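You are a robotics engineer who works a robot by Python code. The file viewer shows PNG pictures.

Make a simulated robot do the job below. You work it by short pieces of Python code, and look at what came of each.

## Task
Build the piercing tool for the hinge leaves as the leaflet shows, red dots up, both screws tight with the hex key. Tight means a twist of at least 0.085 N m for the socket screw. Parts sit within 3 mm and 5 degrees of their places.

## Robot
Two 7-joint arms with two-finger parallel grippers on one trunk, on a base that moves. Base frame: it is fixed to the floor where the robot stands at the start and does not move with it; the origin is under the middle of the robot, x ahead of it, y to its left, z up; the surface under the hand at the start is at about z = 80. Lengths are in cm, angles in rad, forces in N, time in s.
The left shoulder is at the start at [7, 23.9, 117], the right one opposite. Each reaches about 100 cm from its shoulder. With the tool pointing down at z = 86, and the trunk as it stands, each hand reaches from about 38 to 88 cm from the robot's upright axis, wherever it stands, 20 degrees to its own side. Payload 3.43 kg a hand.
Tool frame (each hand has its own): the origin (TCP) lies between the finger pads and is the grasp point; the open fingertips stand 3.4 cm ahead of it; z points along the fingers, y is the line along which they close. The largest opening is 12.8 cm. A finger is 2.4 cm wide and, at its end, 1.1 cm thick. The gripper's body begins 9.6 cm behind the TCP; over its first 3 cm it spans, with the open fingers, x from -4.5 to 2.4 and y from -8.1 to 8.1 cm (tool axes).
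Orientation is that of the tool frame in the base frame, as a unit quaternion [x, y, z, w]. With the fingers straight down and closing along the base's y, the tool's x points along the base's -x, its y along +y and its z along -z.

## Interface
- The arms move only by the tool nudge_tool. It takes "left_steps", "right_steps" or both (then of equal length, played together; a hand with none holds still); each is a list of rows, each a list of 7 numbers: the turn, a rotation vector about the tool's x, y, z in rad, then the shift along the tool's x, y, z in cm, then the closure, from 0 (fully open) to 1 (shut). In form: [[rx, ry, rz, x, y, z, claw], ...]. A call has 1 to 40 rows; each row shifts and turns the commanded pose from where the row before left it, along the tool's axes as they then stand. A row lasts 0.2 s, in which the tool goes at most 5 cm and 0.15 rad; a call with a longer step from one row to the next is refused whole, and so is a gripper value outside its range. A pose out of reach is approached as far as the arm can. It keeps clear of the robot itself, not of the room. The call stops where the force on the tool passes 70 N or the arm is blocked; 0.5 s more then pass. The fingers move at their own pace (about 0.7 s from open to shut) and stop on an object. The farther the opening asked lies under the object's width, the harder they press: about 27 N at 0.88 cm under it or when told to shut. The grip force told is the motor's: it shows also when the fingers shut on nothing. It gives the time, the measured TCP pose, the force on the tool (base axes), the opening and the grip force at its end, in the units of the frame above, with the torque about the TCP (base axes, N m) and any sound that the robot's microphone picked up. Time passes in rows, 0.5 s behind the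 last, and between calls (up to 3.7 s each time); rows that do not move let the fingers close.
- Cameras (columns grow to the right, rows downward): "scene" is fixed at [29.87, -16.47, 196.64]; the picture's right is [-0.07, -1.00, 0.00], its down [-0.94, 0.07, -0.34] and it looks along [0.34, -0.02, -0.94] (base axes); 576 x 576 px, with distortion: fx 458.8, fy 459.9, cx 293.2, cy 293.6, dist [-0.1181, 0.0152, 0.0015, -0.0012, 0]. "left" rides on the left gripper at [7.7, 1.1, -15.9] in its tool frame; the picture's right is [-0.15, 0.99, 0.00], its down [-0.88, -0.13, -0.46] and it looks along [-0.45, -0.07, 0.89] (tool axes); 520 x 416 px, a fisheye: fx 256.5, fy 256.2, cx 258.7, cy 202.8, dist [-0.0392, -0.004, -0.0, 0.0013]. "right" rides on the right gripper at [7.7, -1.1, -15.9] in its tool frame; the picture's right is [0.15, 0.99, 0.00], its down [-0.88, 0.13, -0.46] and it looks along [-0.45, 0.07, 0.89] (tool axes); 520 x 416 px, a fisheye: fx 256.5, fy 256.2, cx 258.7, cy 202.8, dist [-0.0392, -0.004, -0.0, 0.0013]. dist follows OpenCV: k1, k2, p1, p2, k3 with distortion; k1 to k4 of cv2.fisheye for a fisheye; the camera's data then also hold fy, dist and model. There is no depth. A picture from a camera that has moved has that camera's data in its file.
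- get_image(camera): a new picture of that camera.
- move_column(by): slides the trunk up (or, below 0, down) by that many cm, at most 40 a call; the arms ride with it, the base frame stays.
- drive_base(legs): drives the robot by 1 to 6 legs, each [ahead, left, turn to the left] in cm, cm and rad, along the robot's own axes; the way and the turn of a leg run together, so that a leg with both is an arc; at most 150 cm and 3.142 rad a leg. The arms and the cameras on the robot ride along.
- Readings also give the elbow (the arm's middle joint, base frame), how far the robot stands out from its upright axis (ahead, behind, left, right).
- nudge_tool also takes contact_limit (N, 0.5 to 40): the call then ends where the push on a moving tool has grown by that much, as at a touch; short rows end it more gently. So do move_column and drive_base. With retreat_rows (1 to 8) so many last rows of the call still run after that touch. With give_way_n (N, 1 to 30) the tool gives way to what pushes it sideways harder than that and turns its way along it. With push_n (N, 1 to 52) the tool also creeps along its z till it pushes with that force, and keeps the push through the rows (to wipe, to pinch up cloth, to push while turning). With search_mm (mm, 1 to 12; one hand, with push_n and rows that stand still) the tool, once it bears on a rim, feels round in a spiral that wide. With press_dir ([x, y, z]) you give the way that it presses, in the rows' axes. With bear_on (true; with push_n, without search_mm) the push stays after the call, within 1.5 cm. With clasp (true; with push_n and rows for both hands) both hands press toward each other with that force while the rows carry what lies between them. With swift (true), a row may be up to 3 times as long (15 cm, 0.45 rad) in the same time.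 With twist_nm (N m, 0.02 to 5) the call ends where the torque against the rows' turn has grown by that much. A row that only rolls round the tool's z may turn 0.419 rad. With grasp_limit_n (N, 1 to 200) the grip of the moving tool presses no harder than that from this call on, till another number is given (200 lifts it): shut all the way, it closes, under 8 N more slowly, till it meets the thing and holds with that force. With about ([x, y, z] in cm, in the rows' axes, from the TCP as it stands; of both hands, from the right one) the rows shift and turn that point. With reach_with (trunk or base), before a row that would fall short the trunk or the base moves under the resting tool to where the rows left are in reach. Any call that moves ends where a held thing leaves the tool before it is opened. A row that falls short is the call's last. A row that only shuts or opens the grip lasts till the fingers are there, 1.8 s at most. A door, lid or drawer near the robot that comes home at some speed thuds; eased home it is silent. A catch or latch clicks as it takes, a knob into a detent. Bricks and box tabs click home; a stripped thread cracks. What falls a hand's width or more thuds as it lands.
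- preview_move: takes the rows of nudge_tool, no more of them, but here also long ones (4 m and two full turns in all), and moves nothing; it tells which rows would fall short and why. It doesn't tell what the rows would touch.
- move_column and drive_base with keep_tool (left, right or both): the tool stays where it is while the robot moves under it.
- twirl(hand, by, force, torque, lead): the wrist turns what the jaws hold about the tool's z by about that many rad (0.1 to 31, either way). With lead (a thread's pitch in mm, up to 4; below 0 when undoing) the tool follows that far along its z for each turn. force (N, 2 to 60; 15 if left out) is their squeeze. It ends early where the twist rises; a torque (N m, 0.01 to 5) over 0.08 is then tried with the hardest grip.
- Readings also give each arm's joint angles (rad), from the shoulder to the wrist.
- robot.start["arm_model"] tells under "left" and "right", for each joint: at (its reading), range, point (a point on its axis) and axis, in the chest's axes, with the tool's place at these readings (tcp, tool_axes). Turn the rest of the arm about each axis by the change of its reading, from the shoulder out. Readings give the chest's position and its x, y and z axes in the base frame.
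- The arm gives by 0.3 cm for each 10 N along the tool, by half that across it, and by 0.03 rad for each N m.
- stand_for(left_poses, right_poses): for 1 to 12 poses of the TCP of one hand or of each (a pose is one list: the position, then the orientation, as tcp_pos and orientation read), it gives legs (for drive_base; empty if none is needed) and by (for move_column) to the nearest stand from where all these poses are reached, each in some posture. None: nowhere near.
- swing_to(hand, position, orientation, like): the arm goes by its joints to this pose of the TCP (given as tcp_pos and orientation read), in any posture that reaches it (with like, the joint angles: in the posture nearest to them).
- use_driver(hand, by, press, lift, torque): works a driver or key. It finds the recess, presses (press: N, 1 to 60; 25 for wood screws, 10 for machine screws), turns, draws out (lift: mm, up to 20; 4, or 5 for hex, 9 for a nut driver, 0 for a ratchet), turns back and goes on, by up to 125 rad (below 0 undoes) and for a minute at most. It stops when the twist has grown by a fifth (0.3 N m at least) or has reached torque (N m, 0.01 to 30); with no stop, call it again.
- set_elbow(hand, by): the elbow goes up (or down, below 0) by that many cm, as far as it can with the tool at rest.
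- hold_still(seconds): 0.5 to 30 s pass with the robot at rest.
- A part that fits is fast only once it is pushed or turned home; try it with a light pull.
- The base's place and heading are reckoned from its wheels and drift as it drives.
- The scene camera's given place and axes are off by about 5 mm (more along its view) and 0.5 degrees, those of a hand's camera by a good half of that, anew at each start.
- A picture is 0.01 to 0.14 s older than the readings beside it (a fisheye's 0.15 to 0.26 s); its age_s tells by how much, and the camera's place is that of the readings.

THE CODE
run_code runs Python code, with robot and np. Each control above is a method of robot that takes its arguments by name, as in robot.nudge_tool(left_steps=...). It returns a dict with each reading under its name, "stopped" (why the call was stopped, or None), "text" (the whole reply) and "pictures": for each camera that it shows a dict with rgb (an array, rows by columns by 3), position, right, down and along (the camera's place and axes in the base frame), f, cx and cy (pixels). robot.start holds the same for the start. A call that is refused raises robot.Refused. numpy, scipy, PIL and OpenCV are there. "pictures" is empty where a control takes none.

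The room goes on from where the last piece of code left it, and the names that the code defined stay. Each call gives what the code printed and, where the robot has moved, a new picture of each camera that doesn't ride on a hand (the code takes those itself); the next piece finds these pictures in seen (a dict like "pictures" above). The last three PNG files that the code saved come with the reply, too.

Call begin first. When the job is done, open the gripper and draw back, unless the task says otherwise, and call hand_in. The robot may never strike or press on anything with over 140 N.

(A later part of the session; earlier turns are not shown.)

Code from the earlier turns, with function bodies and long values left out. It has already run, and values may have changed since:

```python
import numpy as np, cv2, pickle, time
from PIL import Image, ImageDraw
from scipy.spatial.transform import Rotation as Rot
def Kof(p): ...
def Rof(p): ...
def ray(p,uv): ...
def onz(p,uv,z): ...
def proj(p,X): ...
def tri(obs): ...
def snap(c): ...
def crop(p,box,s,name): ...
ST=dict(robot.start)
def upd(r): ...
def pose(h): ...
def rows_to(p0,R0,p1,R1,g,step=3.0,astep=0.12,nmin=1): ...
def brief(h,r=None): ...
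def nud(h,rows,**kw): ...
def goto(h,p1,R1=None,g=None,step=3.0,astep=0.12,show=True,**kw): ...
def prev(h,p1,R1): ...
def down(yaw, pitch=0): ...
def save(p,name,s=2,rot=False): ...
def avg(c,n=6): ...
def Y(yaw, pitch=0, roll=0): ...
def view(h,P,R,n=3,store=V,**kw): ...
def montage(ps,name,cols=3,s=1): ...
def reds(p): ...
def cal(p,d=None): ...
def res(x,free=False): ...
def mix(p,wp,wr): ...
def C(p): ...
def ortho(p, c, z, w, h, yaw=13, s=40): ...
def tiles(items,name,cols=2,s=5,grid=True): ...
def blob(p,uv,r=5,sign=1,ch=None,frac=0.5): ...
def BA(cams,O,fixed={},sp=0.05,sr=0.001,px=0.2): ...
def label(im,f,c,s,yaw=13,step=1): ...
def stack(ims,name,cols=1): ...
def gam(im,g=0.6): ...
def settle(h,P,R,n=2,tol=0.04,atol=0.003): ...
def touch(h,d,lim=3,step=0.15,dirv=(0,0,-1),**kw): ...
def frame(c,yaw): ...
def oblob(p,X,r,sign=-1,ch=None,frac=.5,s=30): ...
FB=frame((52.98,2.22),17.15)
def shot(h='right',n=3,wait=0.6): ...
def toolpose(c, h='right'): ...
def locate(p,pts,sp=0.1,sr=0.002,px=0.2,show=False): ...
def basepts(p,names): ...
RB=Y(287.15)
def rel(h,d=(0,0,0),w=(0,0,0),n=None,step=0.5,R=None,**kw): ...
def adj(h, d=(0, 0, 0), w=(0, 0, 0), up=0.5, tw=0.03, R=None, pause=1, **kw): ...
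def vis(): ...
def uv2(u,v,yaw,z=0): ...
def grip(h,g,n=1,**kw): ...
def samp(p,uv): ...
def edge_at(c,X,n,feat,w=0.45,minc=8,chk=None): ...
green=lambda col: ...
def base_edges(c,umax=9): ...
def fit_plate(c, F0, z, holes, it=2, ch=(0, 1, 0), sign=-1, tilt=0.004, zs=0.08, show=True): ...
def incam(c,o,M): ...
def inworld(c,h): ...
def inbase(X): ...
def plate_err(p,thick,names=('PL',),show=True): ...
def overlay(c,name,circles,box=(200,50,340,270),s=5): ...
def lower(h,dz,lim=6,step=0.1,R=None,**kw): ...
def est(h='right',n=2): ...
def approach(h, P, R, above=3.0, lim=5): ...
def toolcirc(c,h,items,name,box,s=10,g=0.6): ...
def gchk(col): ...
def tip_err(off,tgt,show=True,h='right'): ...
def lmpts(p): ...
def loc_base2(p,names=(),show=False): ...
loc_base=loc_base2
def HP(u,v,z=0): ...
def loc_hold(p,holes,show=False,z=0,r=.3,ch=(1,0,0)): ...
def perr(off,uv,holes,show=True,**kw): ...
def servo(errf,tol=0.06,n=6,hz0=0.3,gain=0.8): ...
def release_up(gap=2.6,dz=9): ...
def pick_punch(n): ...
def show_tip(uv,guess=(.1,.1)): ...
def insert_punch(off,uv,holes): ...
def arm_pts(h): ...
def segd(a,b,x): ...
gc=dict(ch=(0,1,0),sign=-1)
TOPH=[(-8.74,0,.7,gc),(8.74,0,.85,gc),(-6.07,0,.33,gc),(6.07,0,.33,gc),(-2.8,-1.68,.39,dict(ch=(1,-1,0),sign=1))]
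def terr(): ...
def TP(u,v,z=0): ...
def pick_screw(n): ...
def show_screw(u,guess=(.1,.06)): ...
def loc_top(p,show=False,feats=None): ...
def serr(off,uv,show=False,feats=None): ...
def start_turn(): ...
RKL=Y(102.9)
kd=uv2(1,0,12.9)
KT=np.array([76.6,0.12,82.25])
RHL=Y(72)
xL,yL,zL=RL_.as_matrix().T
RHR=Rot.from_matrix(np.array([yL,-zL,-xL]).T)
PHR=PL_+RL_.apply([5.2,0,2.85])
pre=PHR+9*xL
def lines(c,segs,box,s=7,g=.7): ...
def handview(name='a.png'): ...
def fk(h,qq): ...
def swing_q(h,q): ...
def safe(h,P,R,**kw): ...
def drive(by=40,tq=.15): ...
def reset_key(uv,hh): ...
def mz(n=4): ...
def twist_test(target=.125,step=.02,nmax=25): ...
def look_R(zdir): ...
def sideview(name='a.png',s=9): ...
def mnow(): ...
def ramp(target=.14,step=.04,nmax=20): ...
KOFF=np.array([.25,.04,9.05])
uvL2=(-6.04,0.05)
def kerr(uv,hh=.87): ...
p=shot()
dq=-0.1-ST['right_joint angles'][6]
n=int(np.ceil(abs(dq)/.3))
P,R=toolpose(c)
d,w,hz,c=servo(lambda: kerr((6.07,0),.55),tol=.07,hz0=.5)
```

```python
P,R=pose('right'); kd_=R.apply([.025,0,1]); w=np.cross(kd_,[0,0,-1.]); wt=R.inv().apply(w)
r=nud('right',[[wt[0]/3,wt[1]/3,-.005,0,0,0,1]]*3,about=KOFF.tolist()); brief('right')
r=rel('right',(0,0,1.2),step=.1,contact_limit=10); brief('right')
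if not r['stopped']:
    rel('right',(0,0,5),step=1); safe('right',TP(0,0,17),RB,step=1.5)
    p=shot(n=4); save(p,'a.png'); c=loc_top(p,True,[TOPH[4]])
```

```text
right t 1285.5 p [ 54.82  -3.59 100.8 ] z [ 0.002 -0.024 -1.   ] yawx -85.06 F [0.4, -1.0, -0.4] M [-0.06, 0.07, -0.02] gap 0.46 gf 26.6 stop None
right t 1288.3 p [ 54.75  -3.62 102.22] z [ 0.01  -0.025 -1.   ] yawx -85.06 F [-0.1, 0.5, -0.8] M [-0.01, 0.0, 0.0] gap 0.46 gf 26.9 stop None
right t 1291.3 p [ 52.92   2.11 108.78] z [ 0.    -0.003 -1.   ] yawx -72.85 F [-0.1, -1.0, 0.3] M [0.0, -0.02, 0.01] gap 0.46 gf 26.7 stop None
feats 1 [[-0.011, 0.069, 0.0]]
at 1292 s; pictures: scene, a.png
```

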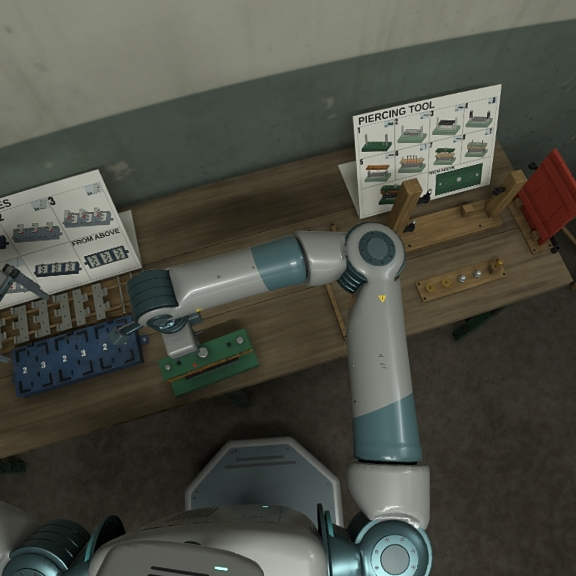

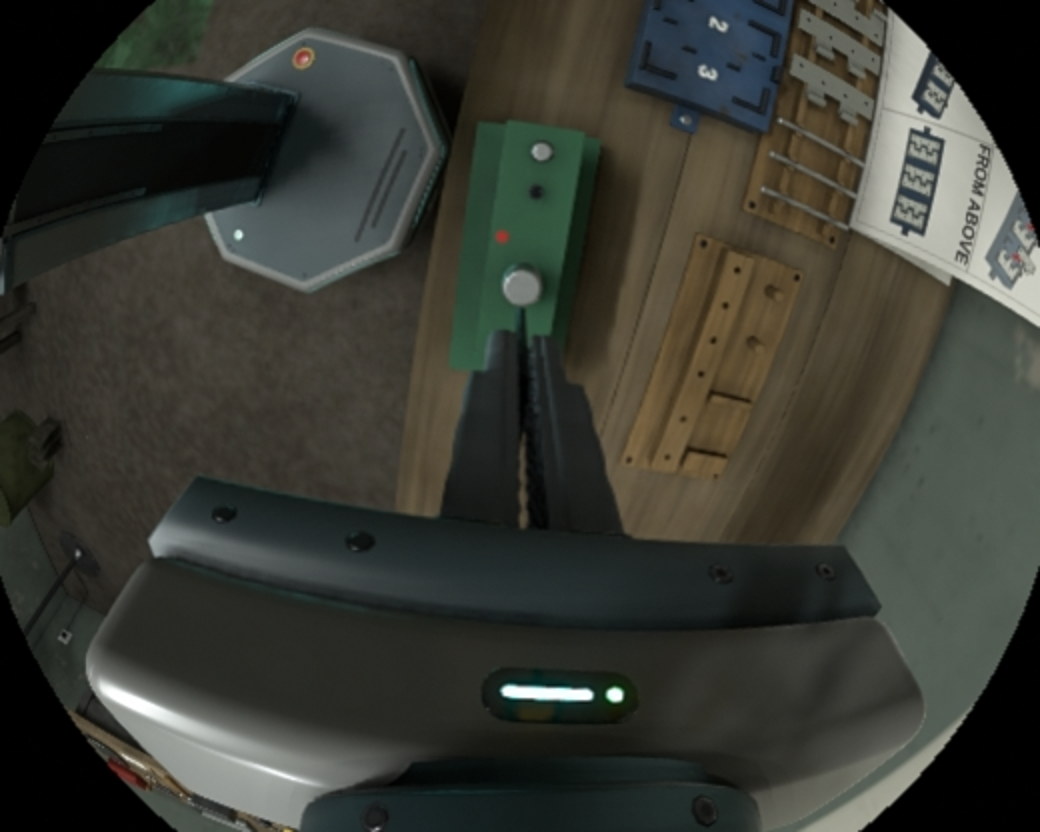

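```python
safe('right',[58.3,-32.5,116.7],Y(283),step=2.5,show=False)
safe('right',pre+8*xL+[0,0,12],RHR,step=2,astep=.1); print(ST['right_joint angles'])
safe('left',[60,25,124],RHL,g=1-3.0/12.8,step=2.5,show=False)
r=upd(robot.move_column(by=-9)); brief('right'); brief('left')
safe('right',PHR,RHR,step=1.5); print(ST['right_joint angles'])
safe('left',[66,0.2,115],RHL,step=2,show=False)
safe('left',[66,0.2,112],RHL,step=1)
def keyview(name='a.png',k0=(.07,.05,0),k1=(.27,.05,9.05)):
    p,cR,PR_,RR_=est('right',4); p2,cL,PL_,RL_=est('left',4)
    Rp=lambda *x: PR_+RR_.apply(x)
    key=[(Rp(*k0),Rp(*k1),'red'),(Rp(*k0),Rp(k0[0]-3.3,k0[1],k0[2]),'red')]
    stack([lines(cR,key,(210,120,310,220)),lines(cL,key,(200,90,300,230))],name,2)
    a,b=Rp(*k0),Rp(*k1); print('in left tool: corner',RL_.inv().apply(a-PL_),'tip',RL_.inv().apply(b-PL_))
    return a,b,PL_,RL_
a,b,PL_,RL_=keyview()
```

```text
right t 1299.9 p [ 58.79 -20.81 116.37] z [0.313 0.95  0.001] yawx -18.23 F [0.6, 0.1, -0.6] M [-0.02, -0.01, 0.02] gap 0.46 gf 27.1 stop None
[0.604, 1.164, -0.705, 2.248, -0.702, 0.379, -2.717]
right t 1304.3 p [ 58.86 -20.82 107.41] z [0.317 0.948 0.001] yawx -18.47 F [-0.6, -0.5, -0.1] M [-0.02, 0.02, 0.01] gap 0.46 gf 27.3 stop None
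left t 1304.3 p [ 59.68  24.79 115.27] z [ 0.     0.003 -1.   ] yawx 72.02 F [-0.2, -0.2, 0.2] M [0.01, -0.01, 0.01] gap 3.05 gf 0.0 stop None
right t 1307.9 p [ 64.59  -4.54 104.  ] z [0.306 0.952 0.005] yawx -17.82 F [0.8, -0.1, 0.0] M [0.02, 0.03, -0.01] gap 0.46 gf 27.4 stop None
[1.185, 0.831, -1.464, 2.122, -1.161, -0.033, -2.302]
left t 1312.1 p [ 66.     0.22 112.42] z [-0.001  0.002 -1.   ] yawx 72.02 F [-0.2, -0.2, -1.6] M [-0.01, -0.01, 0.01] gap 3.05 gf 0.2 stop None
in left tool: corner [5.144 0.083 8.45 ] tip [-3.904  0.334  8.409]
at 1313 s; pictures: scene, a.png
```

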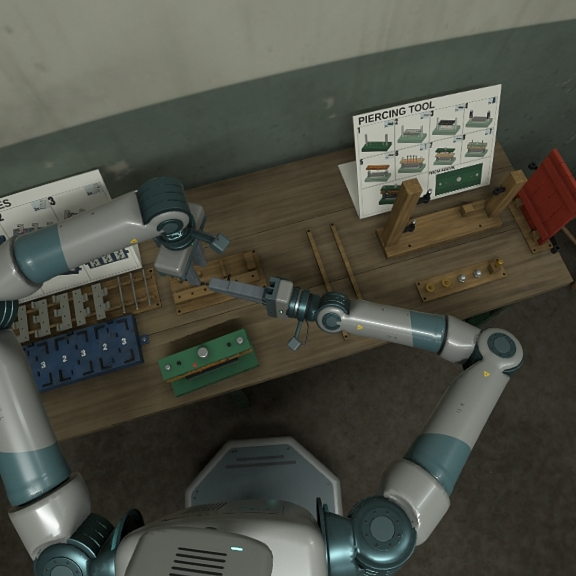

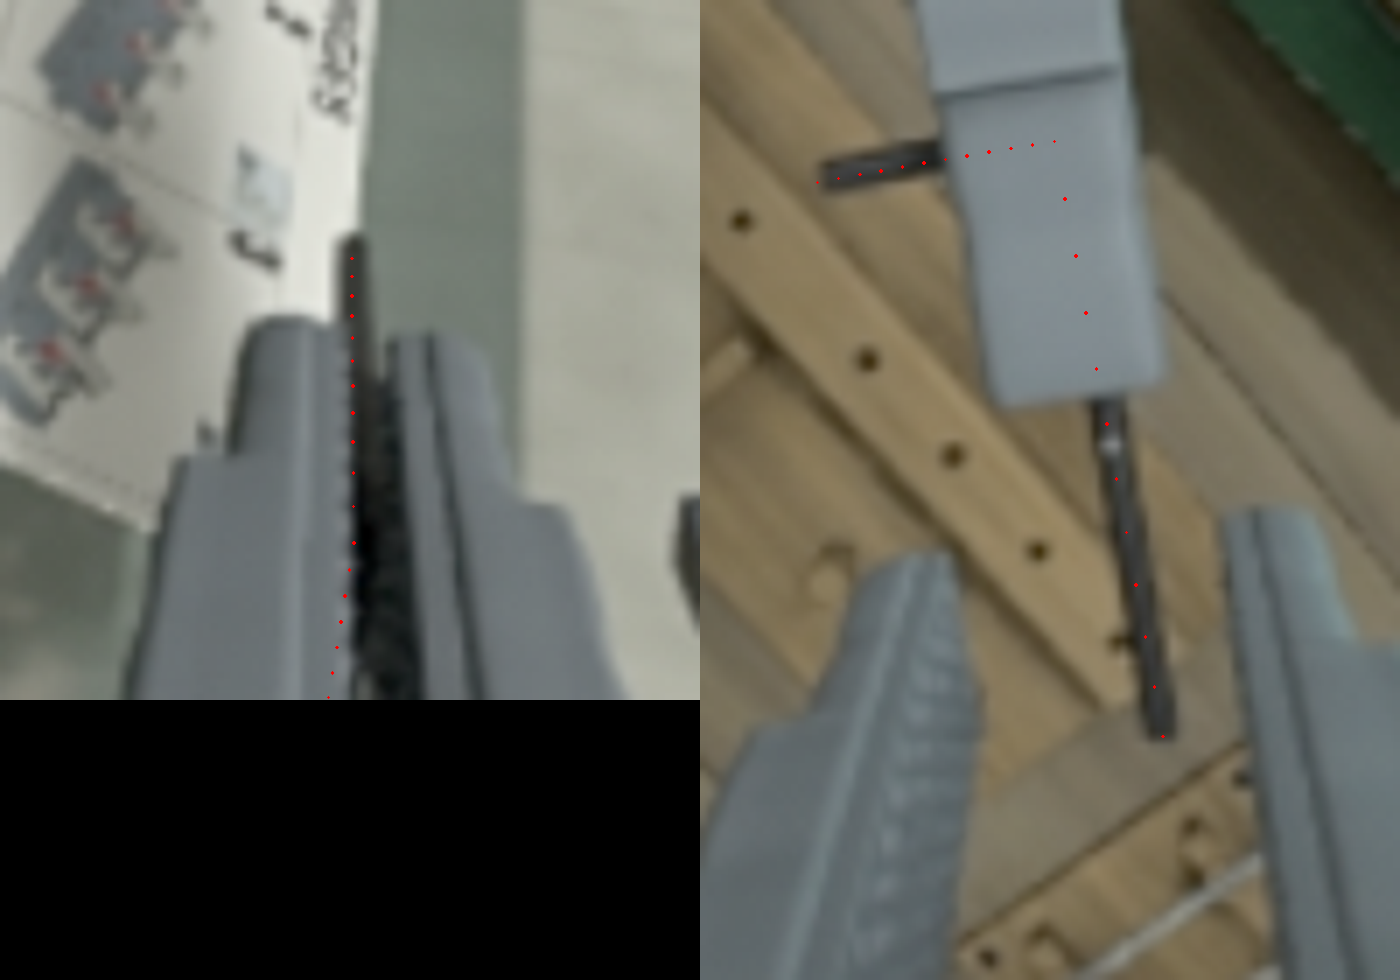

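```python
xk=(a-b)/np.linalg.norm(a-b); zk=np.array([0,0,-1.]); zk-=xk*(zk@xk); zk/=np.linalg.norm(zk)
RT=Rot.from_matrix(np.array([xk,np.cross(zk,xk),zk]).T); PT=a-RT.apply([5.2,0,2.85])
rel('left',PT+[0,0,2.5]-PL_,(RT*RL_.inv()).as_rotvec(),R=RL_,step=.6,contact_limit=4)
a,b,PL_,RL_=keyview()
PT=a-RT.apply([5.2,0,2.85])
r=rel('left',(PT-PL_)*[.8,.8,1],R=RL_,step=.3,contact_limit=4); brief('left')
a,b,PL_,RL_=keyview()
```

```text
in left tool: corner [ 5.224 -0.019  5.359] tip [-3.828  0.03   5.348]
left t 1318.5 p [ 65.86   0.37 106.64] z [ 0.006  0.005 -1.   ] yawx 73.17 F [-0.8, 0.0, 0.1] M [0.0, 0.04, -0.01] gap 3.05 gf 0.1 stop None
in left tool: corner [5.256 0.099 2.71 ] tip [-3.796  0.154  2.724]
at 1320 s; pictures: scene, a.png
```

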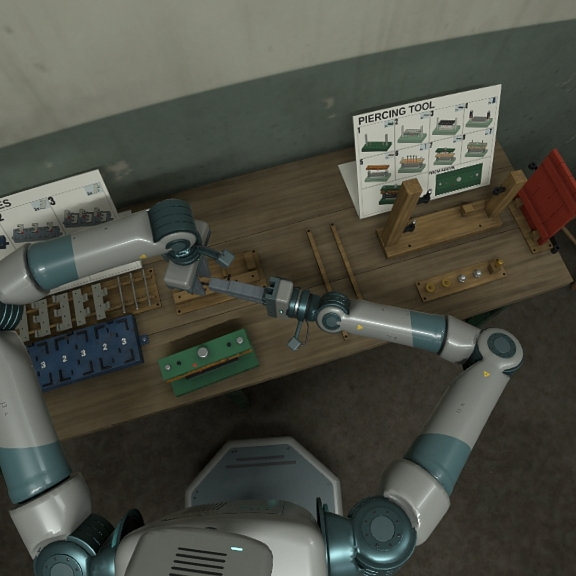

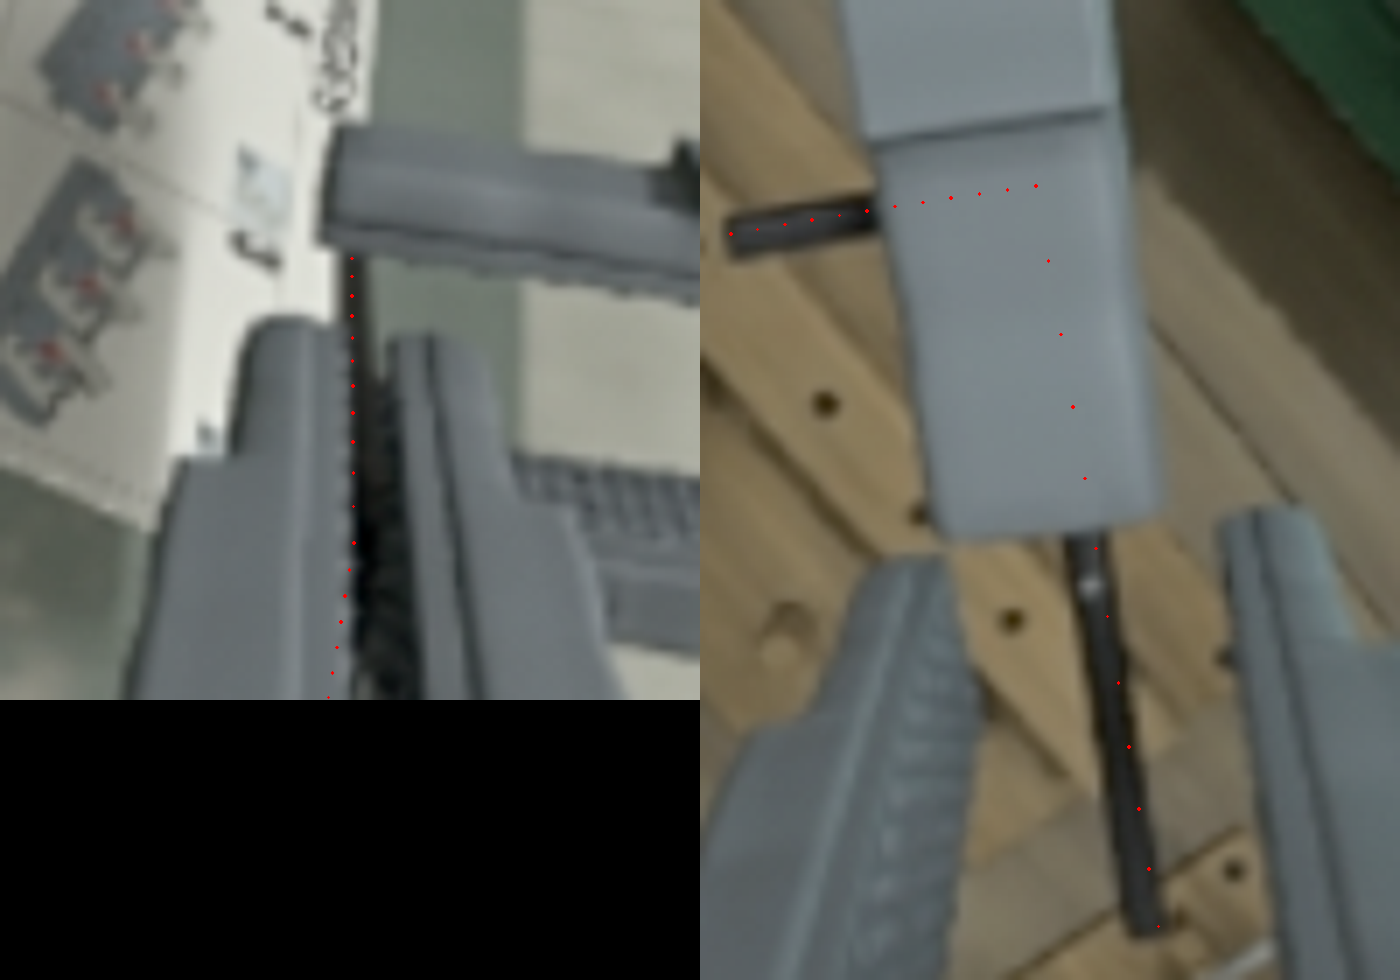

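```python
grip('left',1-1.2/12.8,2); grip('left',1.0,3); brief('right')
if 0.35<ST['left_finger_gap']<0.6:
    grip('right',1-3.2/12.8,2)
    P,R=pose('right'); Pb=P-R.apply([0,0,14])
    safe('right',Pb,R,step=1,contact_limit=6); print(ST['right_joint angles'])
    p,cL,PL_,RL_=est('left',4); Lp=lambda *x: PL_+RL_.apply(x)
    lines(cL,[(Lp(-3.85,0,2.75),Lp(5.2,0,2.75),'red'),(Lp(5.2,0,2.75),Lp(5.2,-3.3,2.75),'red')],(190,90,300,200)).save('a.png')
    print(prev('right',[58.3,-32.5,110],Y(283)))
```

```text
left t 1320.7 p [ 65.78   0.28 106.58] z [ 0.004  0.005 -1.   ] yawx 73.17 F [0.9, 0.0, -0.3] M [-0.01, 0.03, -0.02] gap 1.24 gf 0.1 stop None
left t 1322.2 p [ 65.8    0.31 106.59] z [ 0.004  0.005 -1.   ] yawx 73.17 F [-0.2, -1.5, -1.2] M [0.0, 0.02, 0.01] gap 0.49 gf 26.5 stop None
right t 1322.2 p [ 64.45  -4.51 104.02] z [0.305 0.952 0.005] yawx -17.74 F [0.4, 1.7, 0.7] M [-0.02, -0.02, -0.02] gap 0.46 gf 27.1 stop None
right t 1323.7 p [ 64.41  -4.58 104.01] z [0.305 0.952 0.005] yawx -17.74 F [-0.1, 0.5, 0.1] M [0.0, 0.0, -0.03] gap 3.21 gf 0.0 stop None
right t 1329.9 p [ 60.05 -17.83 104.09] z [0.303 0.953 0.005] yawx -17.66 F [-0.7, 0.3, 0.5] M [-0.01, 0.02, 0.03] gap 3.21 gf 0.1 stop None
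[0.613, 1.065, -0.782, 2.208, -0.819, 0.358, -2.691]
every row is in reach
at 1331 s; pictures: scene, a.png
```

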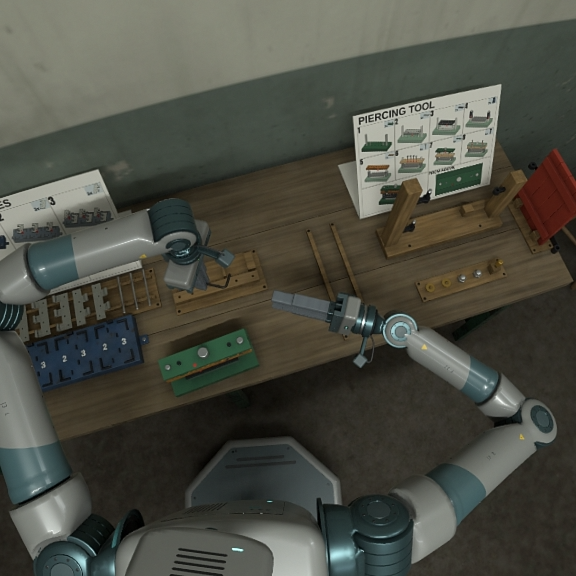

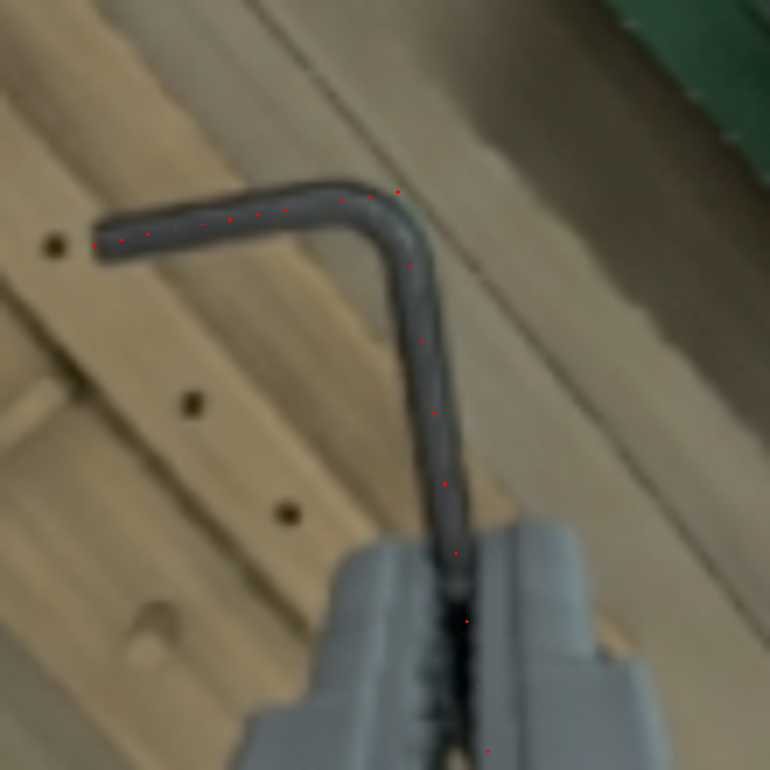

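```python
safe('right',[58.3,-32.5,110],Y(283),step=2,astep=.1); print(ST['right_joint angles'])
GP=KT+3.9*kd+uv2(0,.05,12.9); GP[2]=85.0
safe('left',[GP[0],GP[1],98],RKL,step=2,show=False)
safe('left',[GP[0],GP[1],88],RKL,step=1.5,show=False)
p,c,P,R=est('left'); rel('left',(GP-P)*[1,1,0]+[0,0,86.3-P[2]],(RKL*R.inv()).as_rotvec(),R=R,step=.5,contact_limit=4)
p,c,P,R=est('left'); print(P-GP)
r=rel('left',(GP-P)*[.7,.7,0]+[0,0,84.75-P[2]],R=RKL,step=.08,contact_limit=2.5); brief('left')
p,c,P,R=est('left'); print(P-GP); save(p,'a.png')
```

```text
right t 1335.6 p [ 58.07 -32.49 109.84] z [ 0.003  0.    -1.   ] yawx -77.34 F [1.0, -0.8, 0.2] M [-0.01, -0.01, -0.01] gap 3.21 gf 0.0 stop None
[1.85, 0.925, -1.445, 2.058, -1.257, 1.792, -0.613]
[-0.026 -0.117  1.268]
left t 1346.2 p [77.45 -3.53 85.  ] z [ 0.005  0.003 -1.   ] yawx 102.82 F [-0.3, -0.7, 1.3] M [-0.01, 0.01, 0.0] gap 0.49 gf 27.0 stop stopped in row 19 (left hand): the force on the tool changed by as much as was asked; the commanded pose now lies on the row's line, as far along as the tool got
[0.021 0.116 0.03 ]
at 1347 s; pictures: scene, a.png
```

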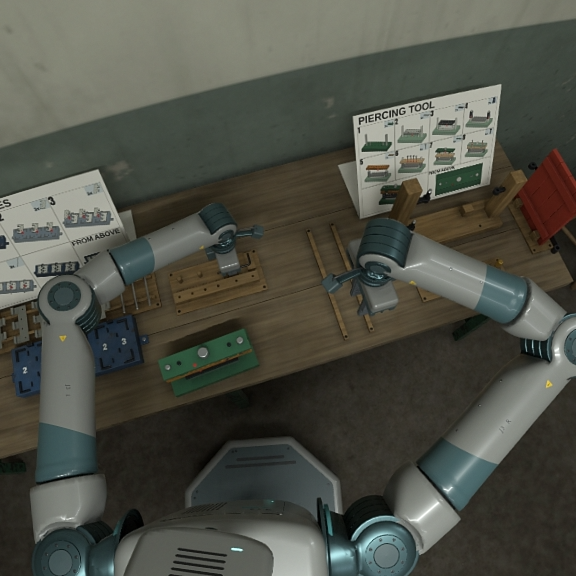

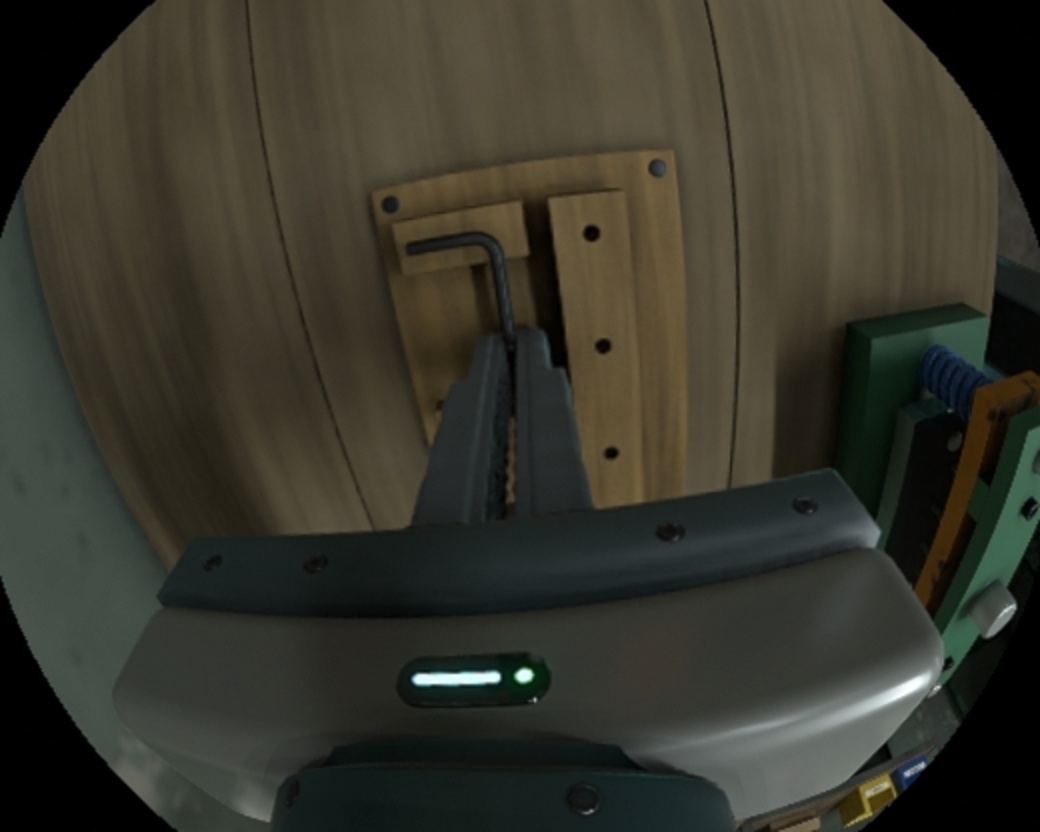

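```python
grip('left',1-1.3/12.8,2)
r=rel('left',(0,0,3),R=RKL,step=.3,contact_limit=4); brief('left')
safe('left',[76,0,100],RKL,step=2,show=False)
pk=shot('left'); 
safe('left',[60,22,112],Y(60),g=0.0,step=2.5,show=False)
Rv,zd=look_R([-.35,-.9,-.2])
safe('left',[60,18,108],Rv,step=2,astep=.1,show=False)
safe('left',[59.3,8.5,96.8],Rv,step=1,contact_limit=6,show=False)
p=sideview('a.png')
safe('left',[60,22,108],Rv,step=1.5,show=False)
safe('left',[52,30,114],Y(30),step=2,astep=.1)
# right camera: low view from the right end
Rr,zr=look_R([.35,.9,-.25]); 
safe('right',TP(0,0,10),RB,g=0.0,step=2.5,show=False)
pt=shot(n=4); cD=loc_base(pt,(),True)
o,M=fit_plate(cD,FB,91.6,[(-6.07,0,.33,gc),TOPH[4]][1:]+[(8.74,0,.8,dict(ch=(1,0,0),sign=1)),(-8.74,0,.65,dict(ch=(1,0,0),sign=1))][:0],zs=.01)
print('top plate by dot',inbase(o))
stack([Image.fromarray(pk['rgb']),Image.fromarray(p['rgb']),Image.fromarray(pt['rgb'])],'b.png',3)
```

```text
left t 1347.6 p [77.47 -3.51 85.  ] z [ 0.007  0.005 -1.   ] yawx 102.82 F [0.0, -0.3, -0.2] M [0.03, 0.05, 0.02] gap 1.26 gf 0.1 stop None
left t 1350.0 p [77.54 -3.63 87.88] z [ 0.007  0.005 -1.   ] yawx 102.82 F [0.6, 0.8, 0.4] M [0.01, -0.01, 0.01] gap 1.26 gf 0.0 stop None
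left t 1373.0 p [ 52.03  29.77 113.8 ] z [ 0.  0. -1.] yawx 30.02 F [0.1, -1.5, -0.5] M [-0.02, -0.02, 0.02] gap 12.82 gf 0.0 stop None
edges {'L': 5, 'R': 5, 'F': 39, 'B': 38} sd 0.027 pts [ 0.2  0.   0.1  0.1  0.1 -0.   0.1  0.3] e [-0.081  0.031  0.006 -0.001  0.001  0.001]
plate n 1 res [0. 0.] x [-0.002  0.006 -0.    -0.    -0.    -0.01 ]
top plate by dot [-0.007 -0.    91.6  ]
at 1378 s; pictures: scene, a.png, b.png
```

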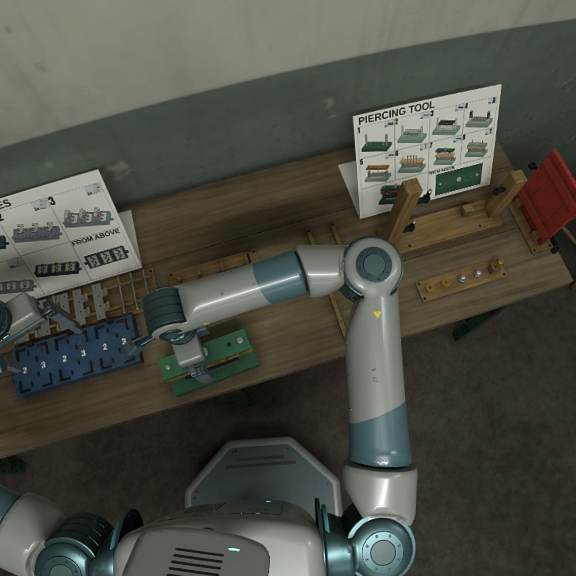

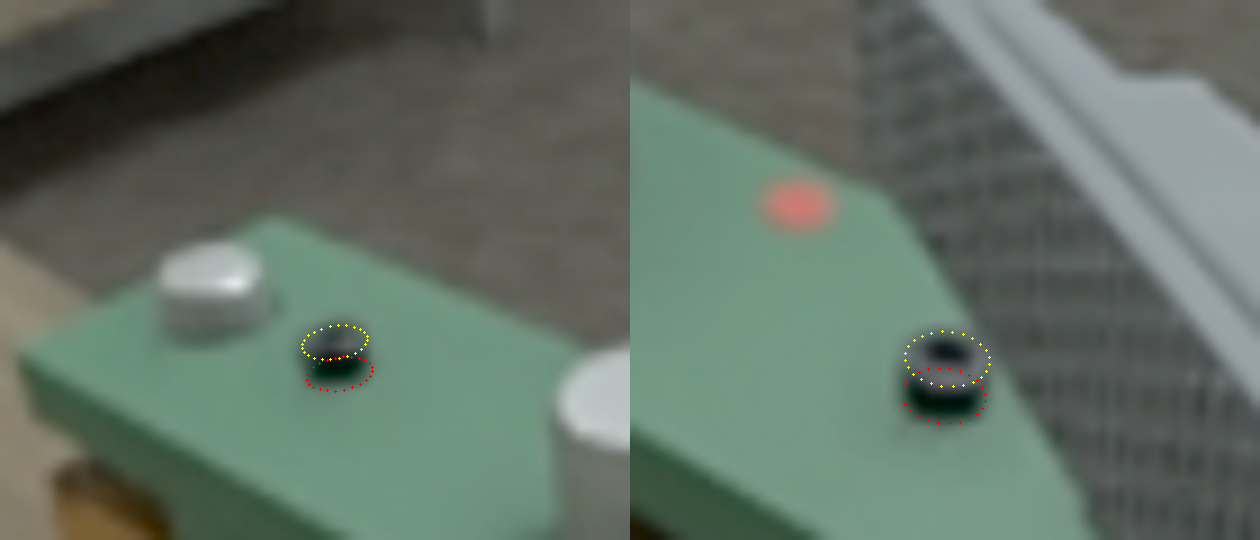

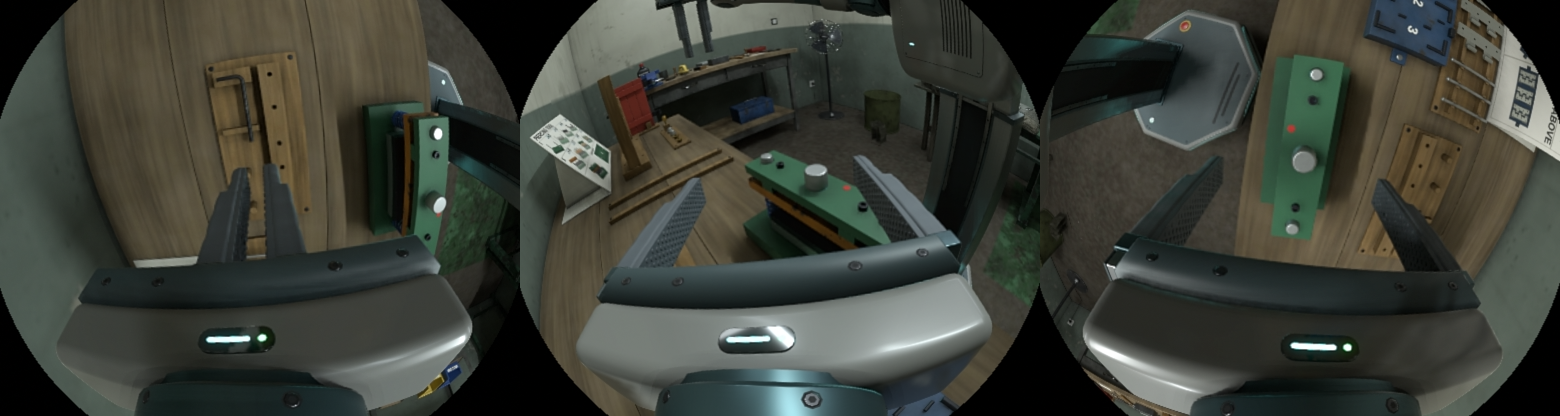

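```python
safe('right',TP(0,0,20),RB,step=2,show=False)
safe('right',[50,-34,112],Y(300),step=2.5)
brief('left')
S9=snap('scene'); crop(S9,(140,220,400,410),5,'a.png')
p=shot(n=4); save(p,'b.png')
```

```text
right t 1383.0 p [ 50.18 -33.82 111.96] z [-0.002  0.004 -1.   ] yawx -60.16 F [-0.6, 0.6, -0.4] M [-0.01, 0.01, 0.01] gap 12.78 gf 0.1 stop None
left t 1383.0 p [ 52.14  29.92 113.92] z [-0.001  0.002 -1.   ] yawx 30.13 F [-0.2, -0.5, 0.7] M [-0.03, 0.03, 0.0] gap 12.82 gf 0.2 stop None
at 1384 s; pictures: scene, a.png, b.png
```

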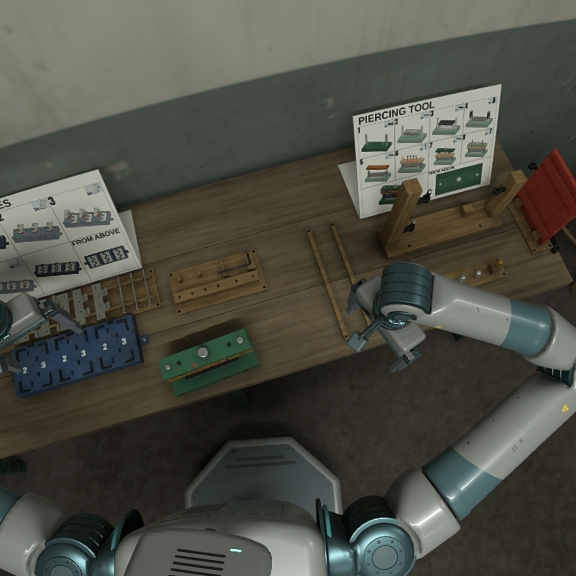

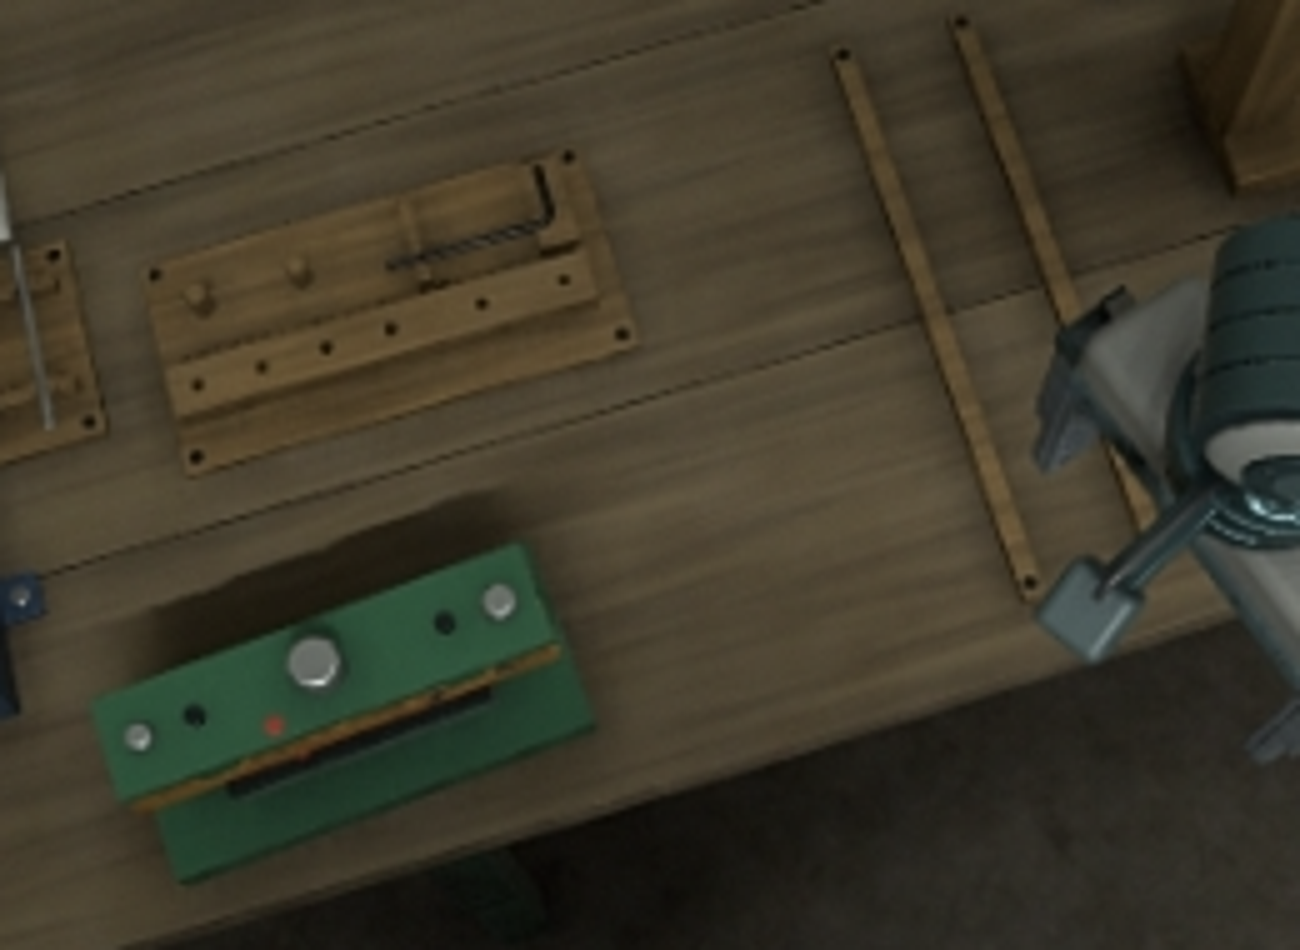

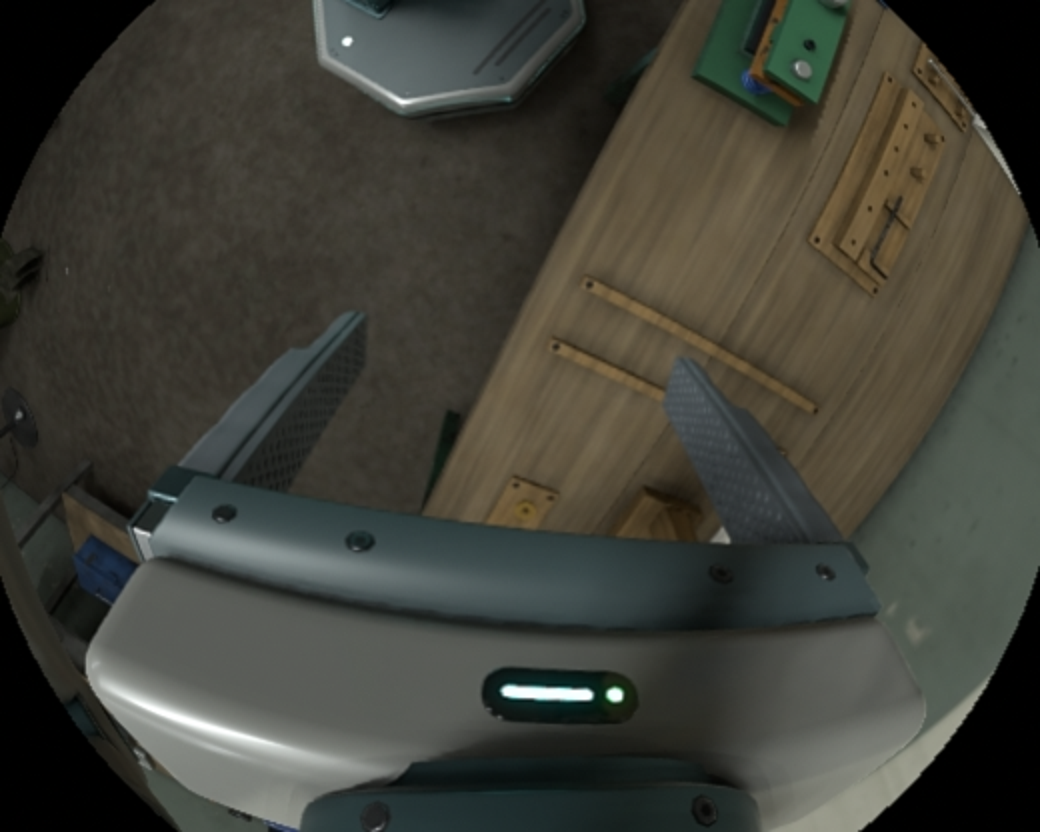

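Request:
hand_in()

```text
Handed in.
```

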